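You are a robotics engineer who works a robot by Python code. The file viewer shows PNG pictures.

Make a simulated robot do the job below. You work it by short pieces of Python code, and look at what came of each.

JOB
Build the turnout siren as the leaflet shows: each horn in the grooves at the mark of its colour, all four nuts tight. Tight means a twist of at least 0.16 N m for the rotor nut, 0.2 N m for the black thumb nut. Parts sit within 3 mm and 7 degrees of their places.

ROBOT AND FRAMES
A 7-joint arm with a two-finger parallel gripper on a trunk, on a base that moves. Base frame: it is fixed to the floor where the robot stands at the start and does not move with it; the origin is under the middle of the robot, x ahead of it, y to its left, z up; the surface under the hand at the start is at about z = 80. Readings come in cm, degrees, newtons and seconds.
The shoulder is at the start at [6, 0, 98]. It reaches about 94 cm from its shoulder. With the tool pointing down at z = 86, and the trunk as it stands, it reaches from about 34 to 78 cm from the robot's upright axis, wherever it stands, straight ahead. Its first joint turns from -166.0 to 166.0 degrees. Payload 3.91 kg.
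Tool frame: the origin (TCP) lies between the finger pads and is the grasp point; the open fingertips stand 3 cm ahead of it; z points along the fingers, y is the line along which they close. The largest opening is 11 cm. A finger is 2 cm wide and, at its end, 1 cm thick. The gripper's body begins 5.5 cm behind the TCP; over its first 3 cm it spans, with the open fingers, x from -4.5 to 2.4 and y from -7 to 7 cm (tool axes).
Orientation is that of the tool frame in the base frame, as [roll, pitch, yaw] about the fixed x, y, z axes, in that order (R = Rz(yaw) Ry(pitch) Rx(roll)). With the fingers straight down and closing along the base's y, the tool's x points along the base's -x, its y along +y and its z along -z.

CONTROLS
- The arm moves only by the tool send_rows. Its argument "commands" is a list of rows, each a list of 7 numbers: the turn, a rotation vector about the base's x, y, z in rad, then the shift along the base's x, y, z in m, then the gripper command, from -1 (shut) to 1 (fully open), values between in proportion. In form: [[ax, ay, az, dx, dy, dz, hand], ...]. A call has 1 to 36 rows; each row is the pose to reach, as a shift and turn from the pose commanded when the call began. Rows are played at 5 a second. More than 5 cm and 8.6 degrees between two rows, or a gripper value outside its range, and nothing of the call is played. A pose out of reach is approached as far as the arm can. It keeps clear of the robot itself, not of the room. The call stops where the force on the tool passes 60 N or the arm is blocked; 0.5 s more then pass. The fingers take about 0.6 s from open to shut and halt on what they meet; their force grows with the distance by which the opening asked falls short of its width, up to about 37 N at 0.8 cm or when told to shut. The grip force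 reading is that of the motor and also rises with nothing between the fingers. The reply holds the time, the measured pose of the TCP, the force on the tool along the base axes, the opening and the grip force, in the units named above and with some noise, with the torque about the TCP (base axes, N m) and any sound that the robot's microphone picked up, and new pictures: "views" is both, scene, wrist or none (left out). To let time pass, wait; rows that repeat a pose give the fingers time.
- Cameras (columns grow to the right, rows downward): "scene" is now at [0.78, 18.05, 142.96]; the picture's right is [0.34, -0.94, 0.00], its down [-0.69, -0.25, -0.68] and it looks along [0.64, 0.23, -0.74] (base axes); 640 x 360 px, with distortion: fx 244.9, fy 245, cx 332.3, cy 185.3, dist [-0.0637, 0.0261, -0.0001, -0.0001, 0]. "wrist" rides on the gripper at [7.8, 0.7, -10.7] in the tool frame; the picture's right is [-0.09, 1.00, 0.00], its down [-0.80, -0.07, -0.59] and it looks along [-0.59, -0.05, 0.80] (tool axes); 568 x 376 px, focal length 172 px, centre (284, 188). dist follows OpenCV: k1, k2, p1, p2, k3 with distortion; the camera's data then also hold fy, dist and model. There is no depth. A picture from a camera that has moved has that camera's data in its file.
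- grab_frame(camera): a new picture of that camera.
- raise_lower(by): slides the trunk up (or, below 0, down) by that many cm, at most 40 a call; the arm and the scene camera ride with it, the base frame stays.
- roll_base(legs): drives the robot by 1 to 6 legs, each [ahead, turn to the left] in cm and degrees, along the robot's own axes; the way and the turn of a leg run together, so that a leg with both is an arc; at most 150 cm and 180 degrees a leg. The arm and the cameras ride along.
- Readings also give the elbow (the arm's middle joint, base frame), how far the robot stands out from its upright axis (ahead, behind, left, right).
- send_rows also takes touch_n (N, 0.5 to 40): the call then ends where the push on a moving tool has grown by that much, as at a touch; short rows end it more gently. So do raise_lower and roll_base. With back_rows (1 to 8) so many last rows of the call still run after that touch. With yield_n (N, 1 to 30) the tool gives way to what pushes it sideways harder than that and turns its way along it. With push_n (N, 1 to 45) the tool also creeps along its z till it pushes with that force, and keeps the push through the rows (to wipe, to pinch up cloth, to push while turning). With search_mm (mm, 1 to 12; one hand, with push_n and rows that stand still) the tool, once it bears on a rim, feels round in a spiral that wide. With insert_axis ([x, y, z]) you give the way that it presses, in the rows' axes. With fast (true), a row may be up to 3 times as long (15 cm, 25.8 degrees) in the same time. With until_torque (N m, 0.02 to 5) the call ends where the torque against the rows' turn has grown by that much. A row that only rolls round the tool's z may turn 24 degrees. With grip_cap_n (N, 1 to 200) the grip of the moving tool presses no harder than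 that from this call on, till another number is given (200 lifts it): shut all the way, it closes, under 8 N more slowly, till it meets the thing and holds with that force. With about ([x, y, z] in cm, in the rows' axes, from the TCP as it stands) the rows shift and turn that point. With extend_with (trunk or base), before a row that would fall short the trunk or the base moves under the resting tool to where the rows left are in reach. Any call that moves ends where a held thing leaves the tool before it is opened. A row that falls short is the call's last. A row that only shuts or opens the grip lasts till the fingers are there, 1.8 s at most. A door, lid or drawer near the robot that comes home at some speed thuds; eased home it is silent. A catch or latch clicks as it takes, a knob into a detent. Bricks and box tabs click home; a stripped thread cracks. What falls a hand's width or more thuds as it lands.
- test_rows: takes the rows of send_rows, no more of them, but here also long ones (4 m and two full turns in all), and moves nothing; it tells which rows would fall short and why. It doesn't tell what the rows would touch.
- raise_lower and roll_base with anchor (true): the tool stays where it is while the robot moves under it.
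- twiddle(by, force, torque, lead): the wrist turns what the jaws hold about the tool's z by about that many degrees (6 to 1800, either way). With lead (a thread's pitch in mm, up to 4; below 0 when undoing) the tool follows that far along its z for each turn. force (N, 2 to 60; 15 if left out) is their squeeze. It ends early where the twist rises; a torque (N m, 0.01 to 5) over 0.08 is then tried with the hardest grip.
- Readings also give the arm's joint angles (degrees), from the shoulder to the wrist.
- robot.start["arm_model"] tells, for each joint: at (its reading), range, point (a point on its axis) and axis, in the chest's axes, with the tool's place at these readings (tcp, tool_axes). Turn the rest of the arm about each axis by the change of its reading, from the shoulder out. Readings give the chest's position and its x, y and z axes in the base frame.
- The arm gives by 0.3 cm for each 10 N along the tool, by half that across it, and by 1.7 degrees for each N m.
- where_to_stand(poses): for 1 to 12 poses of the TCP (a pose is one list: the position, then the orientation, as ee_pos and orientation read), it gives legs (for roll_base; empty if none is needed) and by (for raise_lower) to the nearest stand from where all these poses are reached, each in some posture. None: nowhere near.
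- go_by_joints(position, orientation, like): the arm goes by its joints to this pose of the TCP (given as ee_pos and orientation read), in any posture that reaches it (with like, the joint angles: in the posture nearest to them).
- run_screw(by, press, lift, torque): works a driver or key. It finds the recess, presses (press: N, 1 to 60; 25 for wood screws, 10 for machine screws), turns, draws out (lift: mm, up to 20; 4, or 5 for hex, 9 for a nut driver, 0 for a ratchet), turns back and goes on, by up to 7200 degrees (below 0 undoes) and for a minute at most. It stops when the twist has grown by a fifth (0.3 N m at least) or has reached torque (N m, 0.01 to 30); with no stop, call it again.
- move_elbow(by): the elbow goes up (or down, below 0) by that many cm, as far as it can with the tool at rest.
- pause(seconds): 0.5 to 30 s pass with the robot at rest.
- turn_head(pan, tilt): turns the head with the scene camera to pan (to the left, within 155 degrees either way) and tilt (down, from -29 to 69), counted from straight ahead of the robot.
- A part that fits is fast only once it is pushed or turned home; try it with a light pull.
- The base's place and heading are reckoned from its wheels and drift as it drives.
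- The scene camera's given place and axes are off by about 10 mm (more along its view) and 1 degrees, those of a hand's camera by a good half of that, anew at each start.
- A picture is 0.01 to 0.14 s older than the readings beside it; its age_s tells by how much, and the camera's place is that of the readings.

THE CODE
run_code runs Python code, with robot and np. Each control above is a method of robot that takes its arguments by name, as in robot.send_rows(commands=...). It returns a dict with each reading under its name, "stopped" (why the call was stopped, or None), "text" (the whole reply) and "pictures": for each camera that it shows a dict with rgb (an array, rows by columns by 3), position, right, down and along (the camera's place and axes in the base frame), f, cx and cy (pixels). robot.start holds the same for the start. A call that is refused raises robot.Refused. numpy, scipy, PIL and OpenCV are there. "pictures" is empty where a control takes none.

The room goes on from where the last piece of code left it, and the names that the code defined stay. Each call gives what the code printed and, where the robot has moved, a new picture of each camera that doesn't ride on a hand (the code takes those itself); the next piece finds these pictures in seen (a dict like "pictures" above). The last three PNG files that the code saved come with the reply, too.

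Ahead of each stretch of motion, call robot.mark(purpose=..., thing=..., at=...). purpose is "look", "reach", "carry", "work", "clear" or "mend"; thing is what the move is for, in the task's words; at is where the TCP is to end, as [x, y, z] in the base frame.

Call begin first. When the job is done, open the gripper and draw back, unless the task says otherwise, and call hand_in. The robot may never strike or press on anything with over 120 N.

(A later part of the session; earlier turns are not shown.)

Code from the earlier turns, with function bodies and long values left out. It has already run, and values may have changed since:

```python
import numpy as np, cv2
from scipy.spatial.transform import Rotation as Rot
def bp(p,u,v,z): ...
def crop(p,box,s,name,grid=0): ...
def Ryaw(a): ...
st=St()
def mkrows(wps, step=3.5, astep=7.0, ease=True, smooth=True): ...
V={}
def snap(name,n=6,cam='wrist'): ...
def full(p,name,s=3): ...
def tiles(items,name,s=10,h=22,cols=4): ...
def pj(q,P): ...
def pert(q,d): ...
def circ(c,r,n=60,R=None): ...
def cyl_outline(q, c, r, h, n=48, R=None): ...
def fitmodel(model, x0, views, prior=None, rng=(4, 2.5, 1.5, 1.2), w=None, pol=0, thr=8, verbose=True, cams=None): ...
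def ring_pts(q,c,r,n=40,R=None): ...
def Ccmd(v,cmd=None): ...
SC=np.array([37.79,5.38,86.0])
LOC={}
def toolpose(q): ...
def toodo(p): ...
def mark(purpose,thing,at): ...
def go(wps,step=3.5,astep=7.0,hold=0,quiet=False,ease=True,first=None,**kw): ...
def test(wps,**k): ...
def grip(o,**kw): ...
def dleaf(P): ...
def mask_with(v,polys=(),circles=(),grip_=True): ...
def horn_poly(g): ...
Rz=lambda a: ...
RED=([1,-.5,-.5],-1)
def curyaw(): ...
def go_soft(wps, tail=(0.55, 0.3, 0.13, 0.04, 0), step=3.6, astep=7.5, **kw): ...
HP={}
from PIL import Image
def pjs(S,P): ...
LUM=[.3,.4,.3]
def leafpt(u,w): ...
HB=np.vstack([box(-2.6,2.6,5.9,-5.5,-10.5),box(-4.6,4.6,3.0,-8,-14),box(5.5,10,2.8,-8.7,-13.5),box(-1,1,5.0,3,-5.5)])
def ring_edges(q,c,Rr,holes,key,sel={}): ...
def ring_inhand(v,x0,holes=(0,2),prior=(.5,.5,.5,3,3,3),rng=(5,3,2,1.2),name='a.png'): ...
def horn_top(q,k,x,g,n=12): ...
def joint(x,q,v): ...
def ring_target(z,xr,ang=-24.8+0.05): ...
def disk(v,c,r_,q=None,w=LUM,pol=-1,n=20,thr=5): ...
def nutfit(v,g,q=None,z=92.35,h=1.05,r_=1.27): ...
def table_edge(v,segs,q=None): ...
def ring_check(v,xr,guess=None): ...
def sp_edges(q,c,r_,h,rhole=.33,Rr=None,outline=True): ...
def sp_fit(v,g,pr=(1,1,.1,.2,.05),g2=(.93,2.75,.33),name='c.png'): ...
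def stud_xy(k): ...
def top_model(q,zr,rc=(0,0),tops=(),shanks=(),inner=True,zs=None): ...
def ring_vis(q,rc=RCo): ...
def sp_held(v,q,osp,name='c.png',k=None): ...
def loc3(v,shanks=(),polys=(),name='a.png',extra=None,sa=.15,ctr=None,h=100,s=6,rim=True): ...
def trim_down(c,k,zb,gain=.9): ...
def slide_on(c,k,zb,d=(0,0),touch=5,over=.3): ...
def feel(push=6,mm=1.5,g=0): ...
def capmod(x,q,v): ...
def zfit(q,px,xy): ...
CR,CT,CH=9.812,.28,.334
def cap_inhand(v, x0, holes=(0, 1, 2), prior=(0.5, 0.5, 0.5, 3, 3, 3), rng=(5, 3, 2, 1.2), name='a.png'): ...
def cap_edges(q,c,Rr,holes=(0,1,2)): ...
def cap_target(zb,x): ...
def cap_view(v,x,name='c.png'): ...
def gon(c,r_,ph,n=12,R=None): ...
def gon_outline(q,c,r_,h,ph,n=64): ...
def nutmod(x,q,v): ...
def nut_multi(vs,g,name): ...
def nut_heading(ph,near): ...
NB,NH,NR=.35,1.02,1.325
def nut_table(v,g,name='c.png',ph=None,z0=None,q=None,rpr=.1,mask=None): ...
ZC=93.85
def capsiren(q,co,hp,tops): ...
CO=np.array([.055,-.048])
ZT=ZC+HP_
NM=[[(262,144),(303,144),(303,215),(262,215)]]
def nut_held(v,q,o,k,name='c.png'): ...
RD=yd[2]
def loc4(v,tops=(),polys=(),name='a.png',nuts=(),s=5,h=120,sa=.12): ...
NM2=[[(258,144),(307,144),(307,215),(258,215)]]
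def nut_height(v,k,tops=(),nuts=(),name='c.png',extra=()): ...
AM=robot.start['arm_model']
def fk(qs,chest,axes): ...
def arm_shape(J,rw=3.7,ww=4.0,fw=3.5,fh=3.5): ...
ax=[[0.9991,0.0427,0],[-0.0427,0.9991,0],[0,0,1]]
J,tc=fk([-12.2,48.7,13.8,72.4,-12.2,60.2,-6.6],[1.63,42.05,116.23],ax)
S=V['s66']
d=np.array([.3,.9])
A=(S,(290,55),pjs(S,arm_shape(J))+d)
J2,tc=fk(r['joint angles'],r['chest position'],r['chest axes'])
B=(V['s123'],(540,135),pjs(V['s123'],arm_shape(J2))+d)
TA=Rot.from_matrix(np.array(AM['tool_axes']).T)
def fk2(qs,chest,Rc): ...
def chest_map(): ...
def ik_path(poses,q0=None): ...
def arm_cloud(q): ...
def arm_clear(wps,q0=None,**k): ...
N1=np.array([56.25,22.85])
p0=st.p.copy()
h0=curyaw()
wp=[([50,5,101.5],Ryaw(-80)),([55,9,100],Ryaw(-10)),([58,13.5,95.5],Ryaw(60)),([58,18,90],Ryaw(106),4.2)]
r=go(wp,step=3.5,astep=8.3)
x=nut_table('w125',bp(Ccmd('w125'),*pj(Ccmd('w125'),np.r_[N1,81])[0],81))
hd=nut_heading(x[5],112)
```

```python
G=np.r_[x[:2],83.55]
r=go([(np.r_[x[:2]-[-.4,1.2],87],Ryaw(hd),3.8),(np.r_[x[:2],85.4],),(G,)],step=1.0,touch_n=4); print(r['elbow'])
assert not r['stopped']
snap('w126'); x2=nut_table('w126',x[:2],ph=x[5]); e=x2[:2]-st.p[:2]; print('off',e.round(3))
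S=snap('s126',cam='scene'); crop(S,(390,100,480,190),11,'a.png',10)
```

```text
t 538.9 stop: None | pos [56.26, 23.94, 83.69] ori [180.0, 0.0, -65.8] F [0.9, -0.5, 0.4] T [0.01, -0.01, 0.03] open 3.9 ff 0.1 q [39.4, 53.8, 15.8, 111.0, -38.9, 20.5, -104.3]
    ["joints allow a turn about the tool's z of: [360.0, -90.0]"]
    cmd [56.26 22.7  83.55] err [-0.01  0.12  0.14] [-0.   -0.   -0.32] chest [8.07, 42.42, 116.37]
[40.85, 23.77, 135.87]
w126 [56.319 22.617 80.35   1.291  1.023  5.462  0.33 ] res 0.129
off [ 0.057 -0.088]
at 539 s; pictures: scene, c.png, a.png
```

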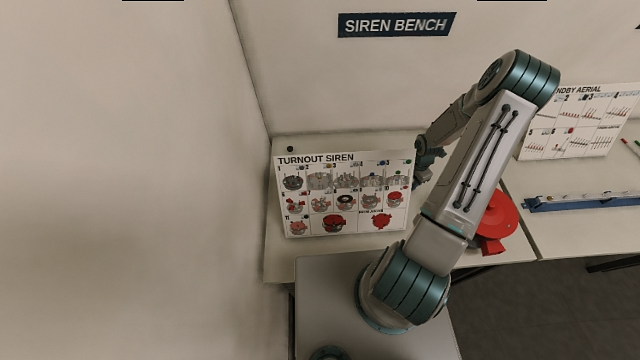

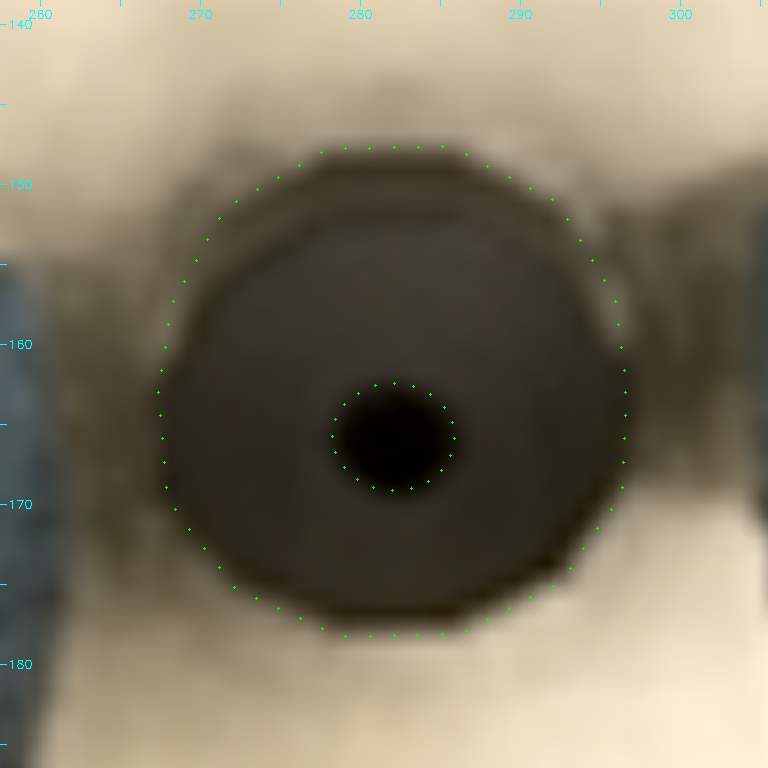

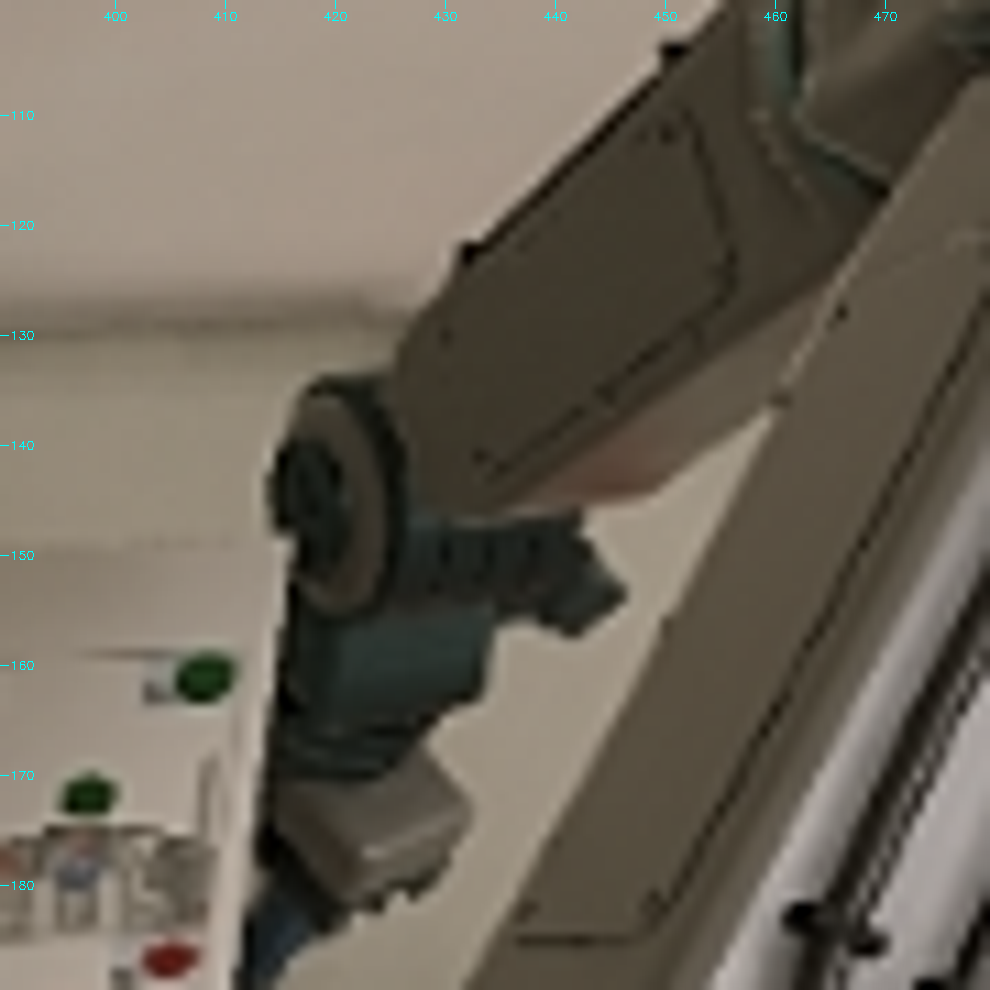

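```python
hd=111.0
r=go([(st.p+[0.01,-0.02,-.2],Ryaw(hd),3.3)],quiet=True)
r=grip(0,grip_cap_n=25)
snap('w127'); x3=nut_table('w127',st.p[:2],ph=hd-15); onut=st.R.inv().apply(np.r_[x3[:2],80+NB]-st.p); print('in tool',onut.round(3))
tiles([(V['w118'],(283,165),[]),(V['w127'],(283,165),[])],'a.png',16,24)
```

```text
t 540.5 stop: None | pos [56.29, 23.85, 83.35] ori [-180.0, 0.0, -68.7] F [0.4, -0.5, 0.3] T [0.0, 0.01, 0.0] open 2.6 ff 21.0 q [39.0, 54.0, 15.3, 110.6, -37.9, 20.3, -102.5]
    ['mean force: [0.03, 0.24, 0.08]', "joints allow a turn about the tool's z of: [360.0, -90.0]"]
    cmd [56.27 22.68 83.35] err [0.01 0.05 0.  ] [ 0.  -0.  -0.1] chest [8.06, 42.42, 116.37]
w127 [56.244 22.706 80.35   1.292  1.015 95.807  0.333] res 0.18
in tool [-0.029  0.018  3.   ]
at 541 s; pictures: scene, c.png, a.png
```

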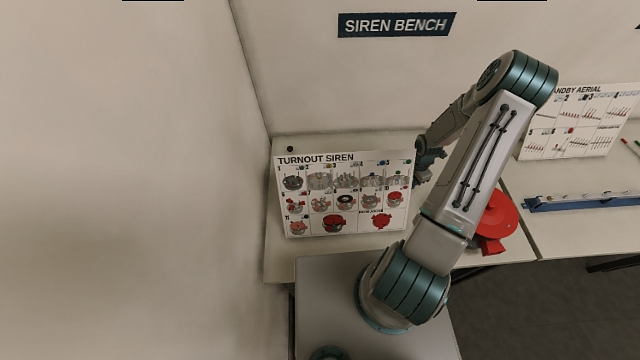

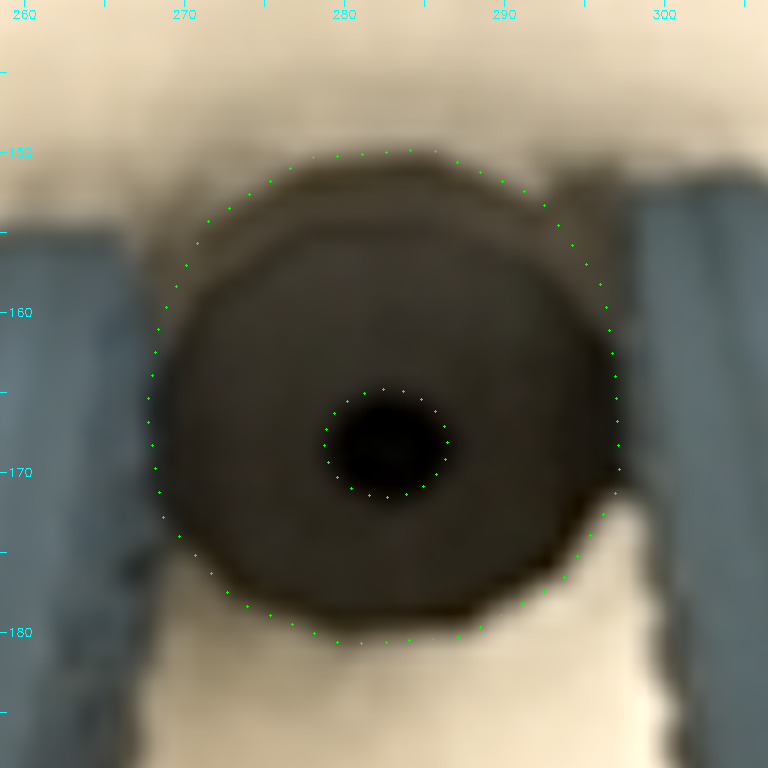

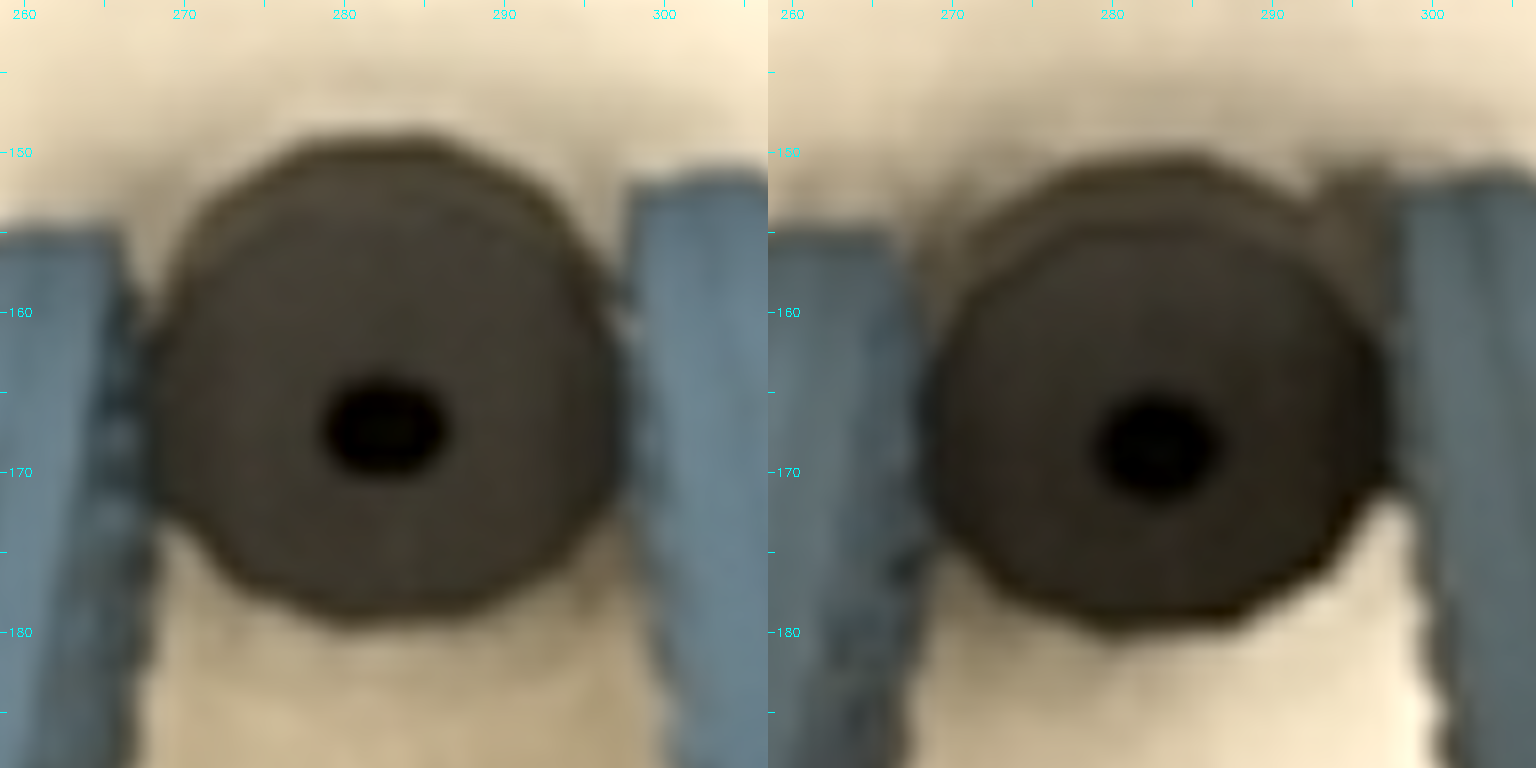

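```python
import inspect
print(st.p, st.R.as_euler('xyz',degrees=True), onut, hd)
```

```text
[56.27126962 22.68448386 83.35      ] [-180.    0.  -69.] [-0.02943877  0.01771274  3.        ] 111.0
at 541 s; pictures: none, as the robot has not moved
```

```python
for k in list(V.keys())[-16:]:
    p,R=V[k]['cmd']; print(k,p.round(2),round(np.degrees(np.arctan2(*(-R.apply([1,0,0]))[1::-1]))),V[k]['opening'])
print(NM,NM2)
print(st.last['text'])
```

```text
w114 [37.95  5.37 98.09] 40 2.1
w115 [ 37.95   5.37 101.69] 40 3.58
w116 [56.55 -9.35 87.2 ] 40 4.19
w117 [56.42 -9.11 83.6 ] 37 3.69
w118 [56.46 -9.21 83.48] 37 2.59
w119 [ 44.71   2.16 100.81] 37 2.59
w120 [44.78  2.14 98.46] 37 2.59
w121 [44.75  2.2  97.65] 37 2.59
w122 [44.79  2.14 97.6 ] -143 4.1
w123 [44.87  2.06 97.59] -147 4.11
s123 [44.87  2.06 97.59] -147 4.11
w124 [ 44.87   2.06 100.85] -147 4.11
w125 [58. 18. 90.] 106 4.11
w126 [56.26 22.7  83.55] 114 3.9
s126 [56.26 22.7  83.55] 114 3.9
w127 [56.27 22.68 83.35] 111 2.6
[[(262, 144), (303, 144), (303, 215), (262, 215)]] [[(258, 144), (307, 144), (307, 215), (258, 215)]]
time: 540.5
ee_pos: [56.29, 23.85, 83.35]
orientation: [-180.0, 0.0, -68.7]
wrist_force: [0.4, -0.5, 0.3]
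mean force: [0.03, 0.24, 0.08]
wrist_torque: [0.0, 0.01, 0.0]
opening: 2.6
finger_force: 21.0
joint angles: [39.0, 54.0, 15.3, 110.6, -37.9, 20.3, -102.5]
elbow: [40.99, 23.91, 135.49]
joints allow a turn about the tool's z of: [360.0, -90.0]
trunk travel left (down, up): [-60.9, 0.1]
robot x, y, heading: [8.28, 42.51, 2.7]
stands out: [53.4, 25.7, 25.8, 30.8]
chest position: [8.06, 42.42, 116.37]
chest axes: [[0.999, 0.0451, 0.0], [-0.0451, 0.999, 0.0], [0.0, 0.0, 1.0]]
head pan, tilt: [-5.1, 58.0]
at 541 s; pictures: none, as the robot has not moved
```

```python
hd1=68; R1=Ryaw(hd1)
T=np.r_[stud_xy(1),ZT+NB+2.6]-R1.apply(onut); print(T)
wps=[([56.3,22.65,85.4],st.R),([56.7,21.5,87.3],st.R),([57.5,17.5,91.5],Ryaw(108)),([55.5,12.5,99],Ryaw(100)),([50,8.5,102.3],Ryaw(90)),([37,2.5,102.6],Ryaw(73)),(T+[0,0,1.1],R1)]
Q=arm_clear(wps); test(wps)
```

```text
[ 31.56711659   0.95250243 100.68      ]
15 rows {'wrist': (2.6, [56.0, 23.0, 85.0]), 'fore': (3.0, [56.0, 23.0, 85.0]), 'neck': (3.0, [56.0, 23.0, 85.0]), 'hand': (3.9, [56.0, 23.0, 85.0])} 
 end q [  86.   29.   21.  117.  -16.   37. -120.] elbow [ 17.7  20.7 148. ]
15 every row is in reach
at 541 s; pictures: scene
```

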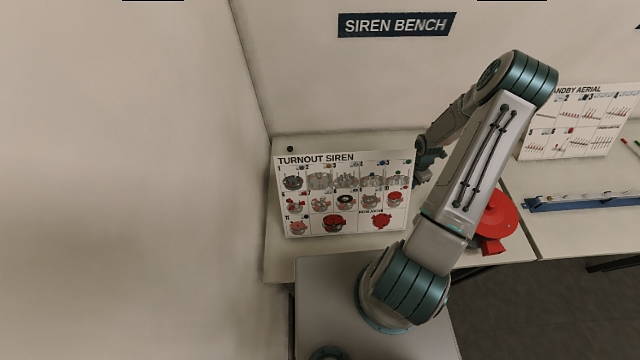

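```python
mark('carry','black thumb nut',np.r_[stud_xy(1),97.65])
wps[-1]=(T,R1)
r=go_soft(wps)
snap('w128'); full(V['w128'],'b.png',2)
q,p_,R_=loc4('w128',tops=(0,),nuts=(2,),polys=NM); c=nut_held('w128',q,onut,1)
```

```text
t 544.6 stop: None | pos [31.72, 1.84, 100.71] ori [179.7, -0.1, -111.7] F [-0.2, -0.4, -1.0] T [0.03, 0.02, 0.03] open 2.6 ff 21.5 q [84.9, 29.8, 19.3, 117.0, -16.8, 35.8, -119.8]
    ["joints allow a turn about the tool's z of: [360.0, -90.0]"]
    cmd [ 31.57   0.95 100.68] err [-0.01 -0.06  0.03] [ 0.02  0.32 -0.1 ] chest [8.05, 42.4, 116.37]
fit [-0.043 -0.054 -0.695 -0.044  0.18  -0.347 -0.008] 
  sd [0.134 0.143 0.249 0.075 0.067 0.083 0.02 ] n 67 med 0.12
w128 tool - cmd [ 0.047  0.13  -0.349]
nut [31.595  1.149 97.331] in tool [-0.056  0.047  3.   ] err [0.033 0.163] gap 2.25
at 545 s; pictures: scene, b.png, a.png, c.png
```

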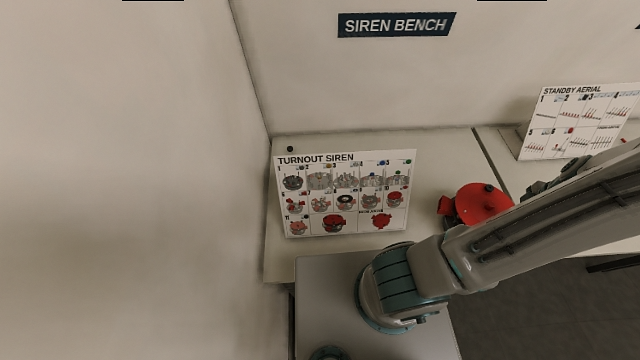

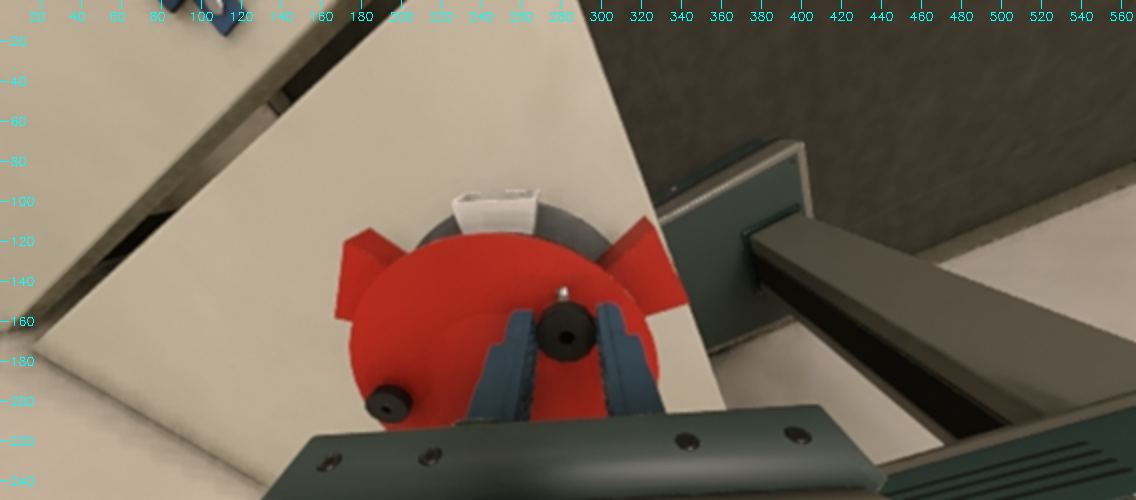

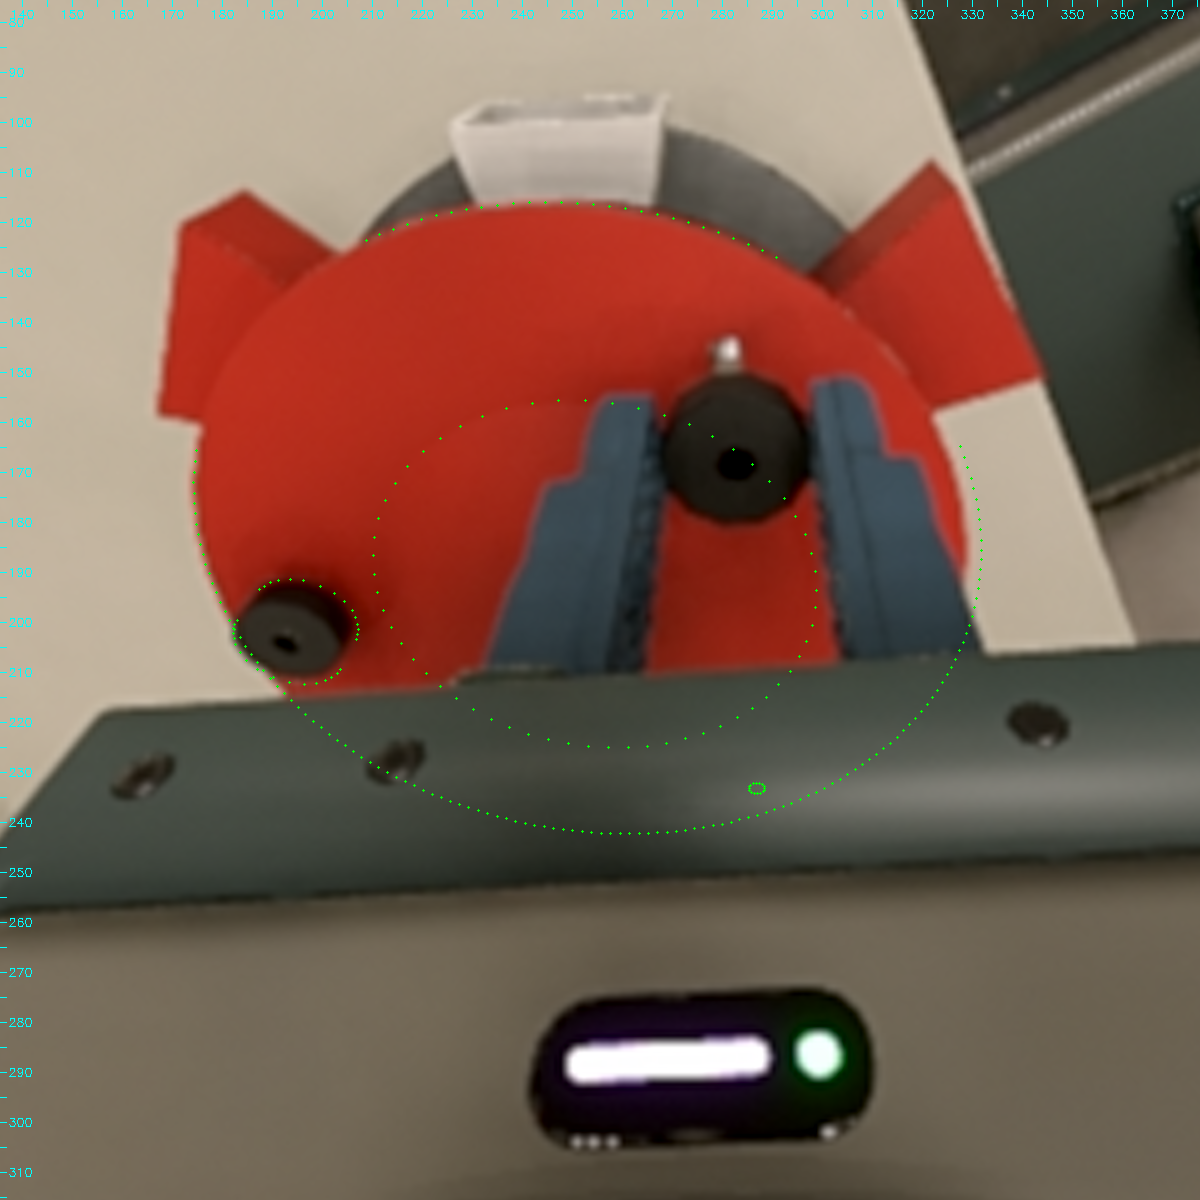

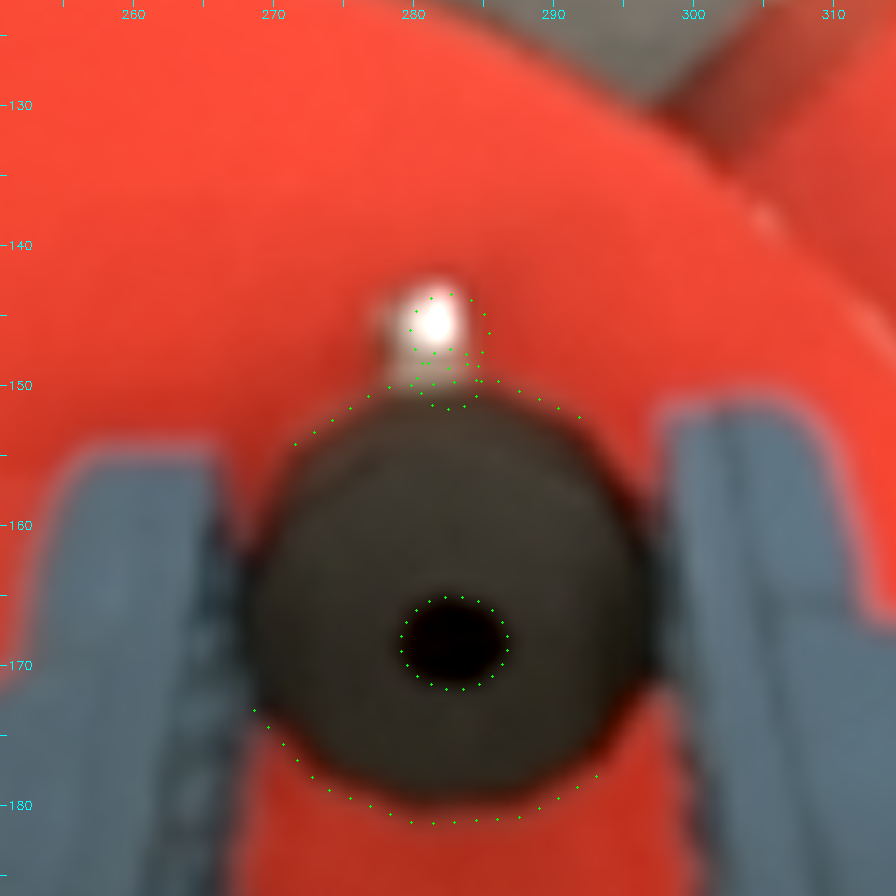

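```python
print(RED,LUM,CO,CR,RD,NH,NR)
v='w128'; q0=Ccmd(v)
P=np.vstack([ring_pts(q0,np.r_[SC[:2]+CO,ZC],CR,200)[0],cyl_outline(q0,np.r_[stud_xy(2),ZC+NB],1.31,NH,32)[0],pj(q0,circ(np.r_[stud_xy(1),ZT],.235,12))])
tiles([(V[v],(250,160),P)],'a.png',6,90)
Image.fromarray((V[v]['mask']>0).astype(np.uint8)*255).save('b.png')
```

```text
([1, -0.5, -0.5], -1) [0.3, 0.4, 0.3] [ 0.055 -0.048] 9.812 5.657269720585672 1.02 1.325
at 545 s; pictures: a.png, b.png
```

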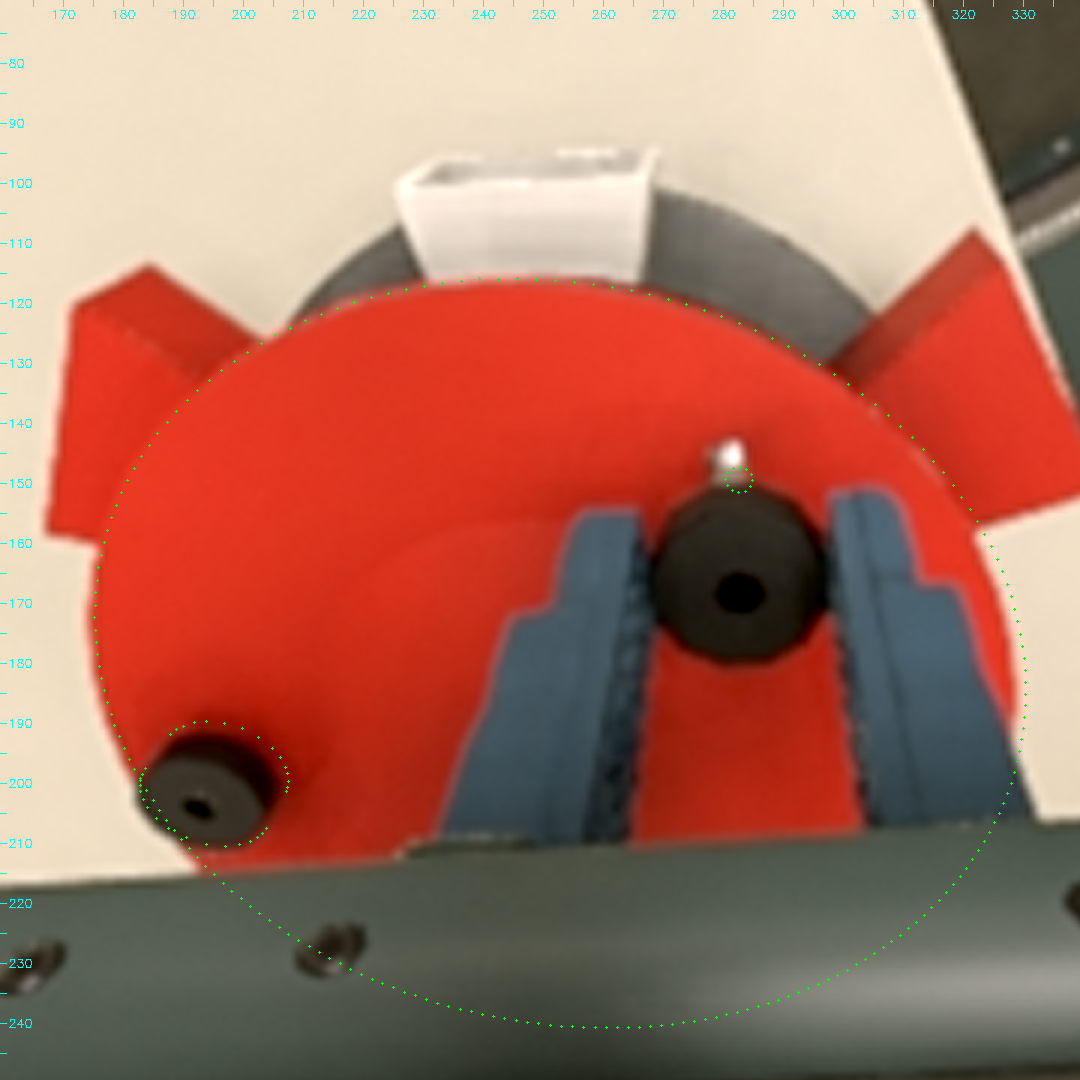

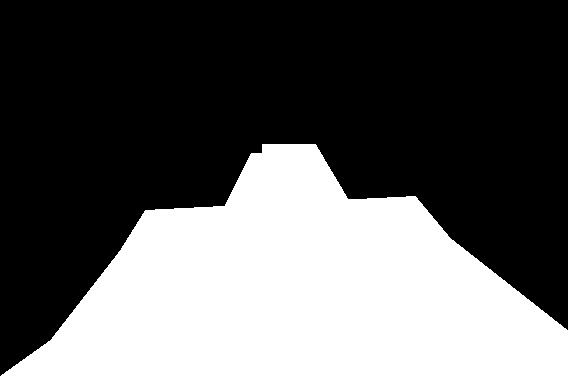

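```python
FM=[[(229,212),(240,170),(249,168),(253,151),(266,151),(272,147),(276,140),(287,140),(292,147),(297,148),(311,148),(316,163),(322,165),(329,187),(336,207)],[(0,376),(0,222),(150,214),(420,198),(568,198),(568,376)]]
def loc5(v,tops=(),nuts=(),polys=FM,name='a.png',s=6,h=90,sa=.12,dome=True,ctr=(250,160)):
    q0=Ccmd(v); hp=[]
    for k in(1,3,5):
        x=HP[k]; P=horn_poly(x[3:]); X=np.r_[x[:2],0]+Rz(x[2]).apply(np.c_[P,np.zeros(len(P))]); U=pj(q0,np.vstack([X+[0,0,86.3],X+[0,0,89.7]])); m=U.mean(0)
        hp.append(cv2.convexHull((m+(U-m)*1.1).astype(np.float32))[:,0])
    P,N=ring_pts(q0,np.r_[SC[:2]+CO,ZC],CR,200); keep=np.array([all(cv2.pointPolygonTest(h_,(float(a),float(b)),False)<0 for h_ in hp) for a,b in P])
    for k in nuts:
        U=pj(q0,np.r_[stud_xy(k),ZC+.9])[0]; keep&=np.linalg.norm(P-U,axis=1)>17
    mask_with(v,polys=list(polys),grip_=False)
    def mod(x,q,v):
        q=pert(q,x[:6]); P,N=ring_pts(q,np.r_[SC[:2]+CO,ZC],CR+x[6],200); out=[(P[keep],N[keep])+RED]
        if dome: out.append(ring_pts(q,np.r_[SC[:2]+CO,ZC],RD,60)+([0,2,2],0))
        for k in tops: out.append(ring_pts(q,np.r_[stud_xy(k),ZT],.235,16)+([0,.5,.5],-1))
        for k in nuts: out.append(ring_pts(q,np.r_[stud_xy(k),ZC+NB+.96],.31,16)+(LUM,1))
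        return out
    x=fitmodel(mod,np.zeros(7),[v],prior=[sa]*3+[.3]*3+[.03],cams={v:q0},rng=(3,2,1.5,1.0),thr=5)
    q=LOC[v]=pert(q0,x[:6]); p_,R_=toolpose(q); print(v,'tool - cmd',(p_-V[v]['cmd'][0]).round(3))
    if name: tiles([(V[v],ctr,fitmodel.last[v])],name,s,h)
    return q,p_,R_
for v,tp in (('w119',(0,1)),('w120',(0,1)),('w121',(0,1))):
    q,p_,R_=loc5(v,tops=(),name=None); c=nut_held(v,q,np.array([0,0,3.0]),2,name='b.png')
q,p_,R_=loc5('w128',nuts=(2,)); c=nut_held('w128',q,onut,1)
q,p_,R_=loc5('w128',nuts=(),name=None); c=nut_held('w128',q,onut,1)
q,p_,R_=loc5('w119',tops=(),name=None); c=nut_held('w119',q,np.array([0,0,3.0]),2,name='b.png')
```

```text
fit [ 0.324 -0.166  0.002 -0.095 -0.153  0.018  0.054] 
  sd [0.123 0.115 0.12  0.046 0.043 0.032 0.01 ] n 141 med 0.08
w119 tool - cmd [-0.064 -0.091  0.059]
Traceback (most recent call last):
  File "code186", line 22, in <module>
    q,p_,R_=loc5(v,tops=(),name=None); c=nut_held(v,q,np.array([0,0,3.0]),2,name='b.png')
                                         ~~~~~~~~^^^^^^^^^^^^^^^^^^^^^^^^^^^^^^^^^^^^^^^^
  File "code168", line 25, in nut_held
    x=fitmodel(mod,c[:2],[v],prior=[.3,.3],cams={v:q},rng=(2,1.2),thr=4,verbose=False); V[v]['mask']=m
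  File "code12", line 35, in fitmodel
    s=least_squares(res,x,loss='cauchy',f_scale=.35,x_scale=.1,diff_step=None); x=s.x
  File "code12", line 32, in res
    out=[((m[0]-t[0])*t[1]).sum(1)*t[2] for m,t in zip(M,T)]
           ~~~~^~~~~
ValueError: operands could not be broadcast together with shapes (34,2) (33,2)
at 545 s; pictures: none, as the robot has not moved
```

```python
def nut_held(v,q,o,k,name='c.png',free=False):
    p_,R_=toolpose(q); c=p_+R_.apply(o); m=V[v]['mask']; V[v]['mask']=np.zeros((376,568),np.uint8); hd_=np.degrees(np.arctan2(*(-R_.apply([1,0,0]))[1::-1]))
    kk=np.abs(gon_outline(q,c,1.337,1.01,hd_-15)[1][:,0])<.8
    def mod(x,q,v):
        P,N=gon_outline(q,[x[0],x[1],c[2]],x[2],1.01,hd_-15)
        return [(P[kk],N[kk],None,0),ring_pts(q,[x[0],x[1],c[2]+.96],.33,20)+(LUM,1)]
    x=fitmodel(mod,np.r_[c[:2],1.337],[v],prior=[.3,.3,.1 if free else .0005],cams={v:q},rng=(2,1.2),thr=4,verbose=False); V[v]['mask']=m
    c=np.r_[x[:2],c[2]]; print('nut',c.round(3),'r',x[2].round(3),'in tool',R_.inv().apply(c-p_).round(3),'err',(c[:2]-stud_xy(k)).round(3),'gap',round(c[2]-NB-ZT,2))
    if name: tiles([(V[v],(283,155),np.vstack([fitmodel.last[v],pj(q,circ(np.r_[stud_xy(k),ZT],.235,12)),pj(q,circ(np.r_[stud_xy(k),ZC],.3,12))]))],name,14,32)
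    return c
for v in ('w119','w120','w121'):
    q,p_,R_=loc5(v,tops=(),name=None); c=nut_held(v,q,np.array([0,0,3.0]),2,name='b.png' if v=='w119' else None,free=True)
q,p_,R_=loc5('w128',nuts=(),name=None); c=nut_held('w128',q,onut,1,free=True)
q,p_,R_=loc5('w128',nuts=(2,)); c=nut_held('w128',q,onut,1,free=True)
```

```text
fit [ 0.324 -0.166  0.002 -0.095 -0.153  0.018  0.054] 
  sd [0.123 0.115 0.12  0.046 0.043 0.032 0.01 ] n 141 med 0.08
w119 tool - cmd [-0.064 -0.091  0.059]
nut [44.585  2.068 97.869] r 1.304 in tool [0.068 0.025 3.   ] err [-0.124 -0.115] gap 2.79
fit [ 0.194 -0.096  0.001 -0.057 -0.16  -0.03   0.053] 
  sd [0.1   0.087 0.12  0.036 0.031 0.028 0.011] n 135 med 0.08
w120 tool - cmd [-0.039 -0.122 -0.006]
nut [44.675  2.002 95.449] r 1.305 in tool [0.069 0.022 3.   ] err [-0.034 -0.181] gap 0.37
fit [ 0.181 -0.117  0.001 -0.045 -0.081  0.156  0.052] 
  sd [0.091 0.091 0.12  0.037 0.028 0.026 0.011] n 130 med 0.08
w121 tool - cmd [-0.023 -0.047  0.181]
nut [44.663  2.132 94.833] r 1.307 in tool [0.075 0.019 3.   ] err [-0.046 -0.051] gap -0.25
fit [-0.007  1.385 -0.005 -0.005 -0.292  0.956  0.279] 
  sd [0.119 0.265 0.12  0.106 0.074 0.128 0.054] n 63 med 0.14
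w128 tool - cmd [-0.27  -0.294  0.876]
nut [31.227  0.7   98.557] r 1.287 in tool [-0.04   0.013  3.   ] err [-0.334 -0.286] gap 3.48
fit [ 0.007  1.345 -0.004  0.251  0.02   0.427 -0.002] 
  sd [0.118 0.297 0.12  0.103 0.054 0.093 0.029] n 55 med 0.12
w128 tool - cmd [-0.006  0.021  0.351]
nut [31.493  1.016 98.032] r 1.287 in tool [-0.04   0.013  3.   ] err [-0.069  0.03 ] gap 2.95
at 545 s; pictures: b.png, a.png, c.png
```

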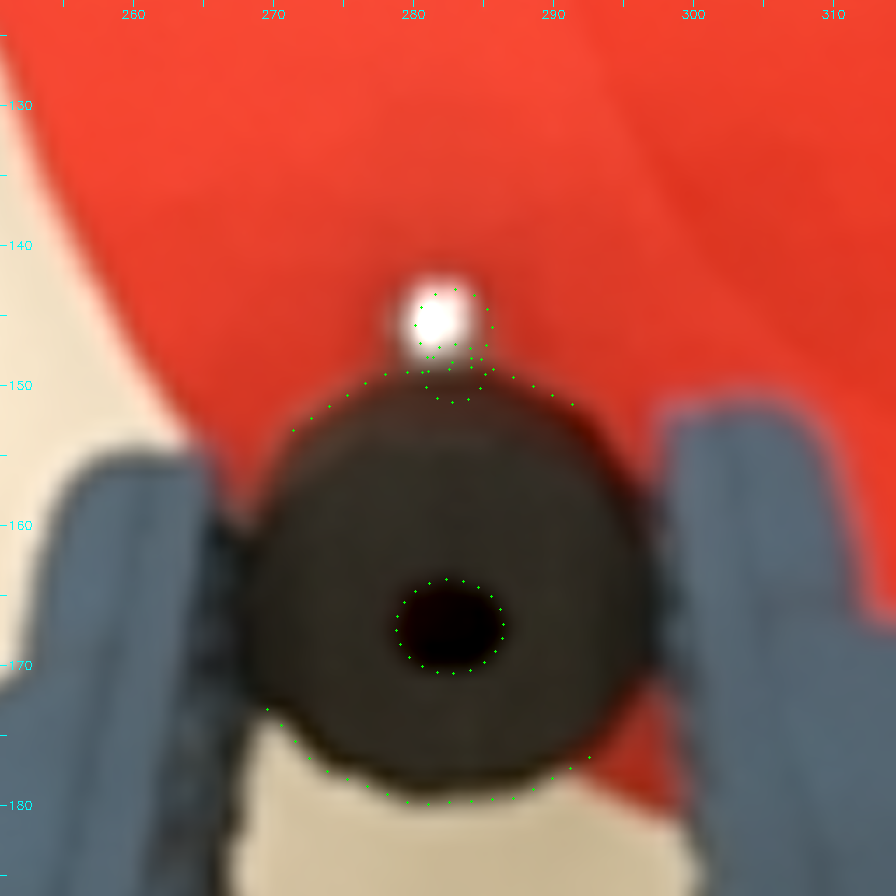

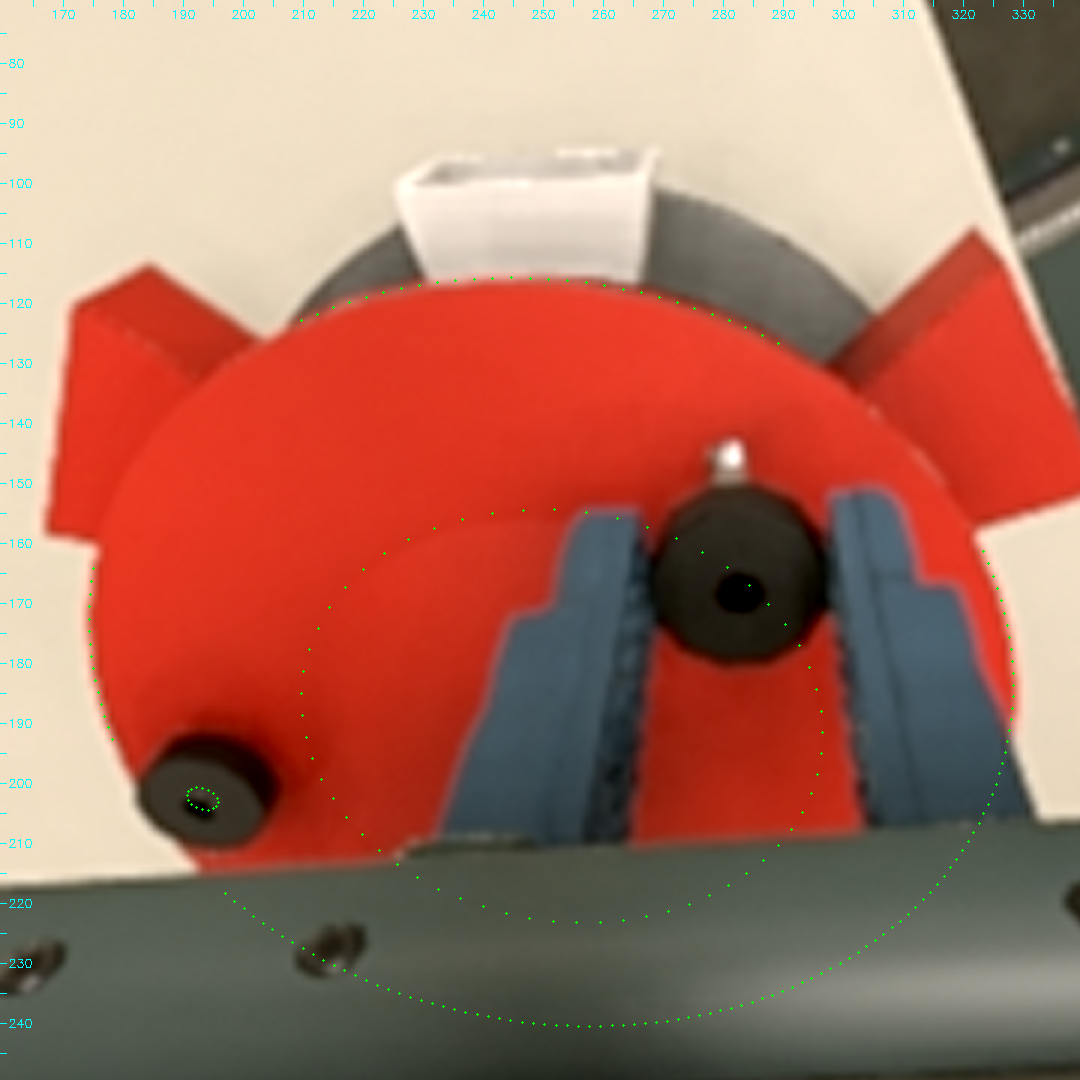

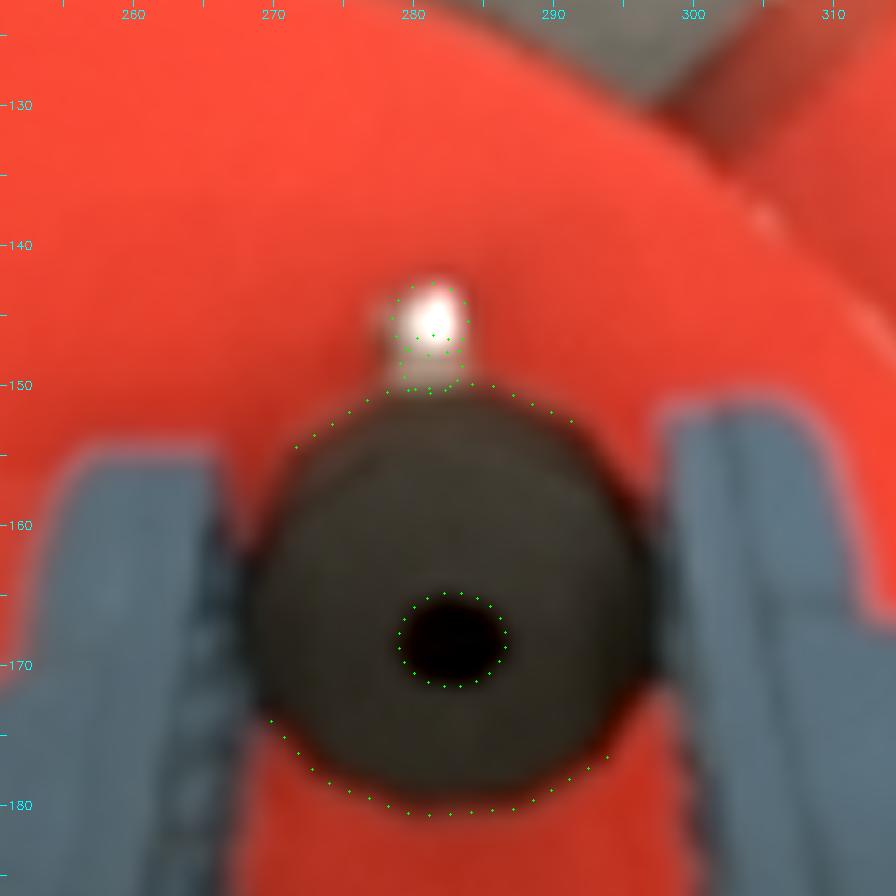

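```python
src=inspect.getsource(fitmodel).replace("out.append((x-x0)/np.array(prior)*.3)","out.append(np.tile((x-x0)/np.array(prior)*.3/8,64))").replace("def fitmodel","def fitmodel2").replace("fitmodel.last","fitmodel2.last")
exec(src)
def loc5(v,tops=(),nuts=(),polys=FM,name='a.png',s=6,h=90,sa=.12,dome=True,ctr=(250,160),t0=.4,tsd=.3,rsd=.03):
    q0=Ccmd(v); hp=[]
    for k in(1,3,5):
        x=HP[k]; P=horn_poly(x[3:]); X=np.r_[x[:2],0]+Rz(x[2]).apply(np.c_[P,np.zeros(len(P))]); U=pj(q0,np.vstack([X+[0,0,86.3],X+[0,0,89.7]])); m=U.mean(0)
        hp.append(cv2.convexHull((m+(U-m)*1.1).astype(np.float32))[:,0])
    cc=np.r_[SC[:2]+CO,ZC]; W=circ(cc,CR,200); side=((q0['position']-W)[:,:2]*(W-cc)[:,:2]).sum(1)>0
    P,N=ring_pts(q0,cc,CR,200); keep=np.array([all(cv2.pointPolygonTest(h_,(float(a),float(b)),False)<0 for h_ in hp) for a,b in P])
    for k in nuts:
        U=pj(q0,np.r_[stud_xy(k),ZC+.9])[0]; keep&=np.linalg.norm(P-U,axis=1)>17
    mask_with(v,polys=list(polys),grip_=False)
    def mod(x,q,v):
        q=pert(q,x[:6]); P,N=ring_pts(q,cc,CR+x[6],200); P2,_=ring_pts(q,cc-[0,0,x[7]],CR+x[6],200); P=np.where(side[:,None],P2,P); out=[(P[keep],N[keep])+RED]
        if dome: out.append(ring_pts(q,cc,RD,60)+([0,2,2],0))
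        for k in tops: out.append(ring_pts(q,np.r_[stud_xy(k),ZT],.235,16)+([0,.5,.5],-1))
        for k in nuts: out.append(ring_pts(q,np.r_[stud_xy(k),ZC+NB+.96],.31,16)+(LUM,1))
        return out
    x=fitmodel2(mod,np.r_[np.zeros(7),t0],[v],prior=[sa]*3+[.3]*3+[rsd,tsd],cams={v:q0},rng=(3,2,1.5,1.0),thr=5)
    q=LOC[v]=pert(q0,x[:6]); p_,R_=toolpose(q); print(v,'tool - cmd',(p_-V[v]['cmd'][0]).round(3))
    if name: tiles([(V[v],ctr,fitmodel2.last[v])],name,s,h)
    return q,p_,R_
q,p_,R_=loc5('w128',nuts=(),name=None); c=nut_held('w128',q,onut,1,free=True)
q,p_,R_=loc5('w128',nuts=(2,)); c=nut_held('w128',q,onut,1,free=True)
crop(V['w128'],(170,100,260,220),10,'b.png',10)
```

```text
fit [ 0.026  0.021  0.005 -0.218 -0.063  0.034  0.009  0.634] 
  sd [0.117 0.112 0.119 0.049 0.05  0.068 0.026 0.081] n 64 med 0.1
w128 tool - cmd [-0.223 -0.058  0.035]
nut [31.332  0.94  97.715] r 1.289 in tool [-0.036  0.027  3.   ] err [-0.23  -0.047] gap 2.64
fit [ 0.009  0.043 -0.107 -0.199 -0.025 -0.07  -0.029  0.776] 
  sd [0.117 0.113 0.116 0.049 0.047 0.058 0.022 0.075] n 70 med 0.13
w128 tool - cmd [-0.195 -0.03  -0.072]
nut [31.359  0.967 97.608] r 1.289 in tool [-0.036  0.027  3.   ] err [-0.203 -0.019] gap 2.53
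at 545 s; pictures: a.png, c.png, b.png
```

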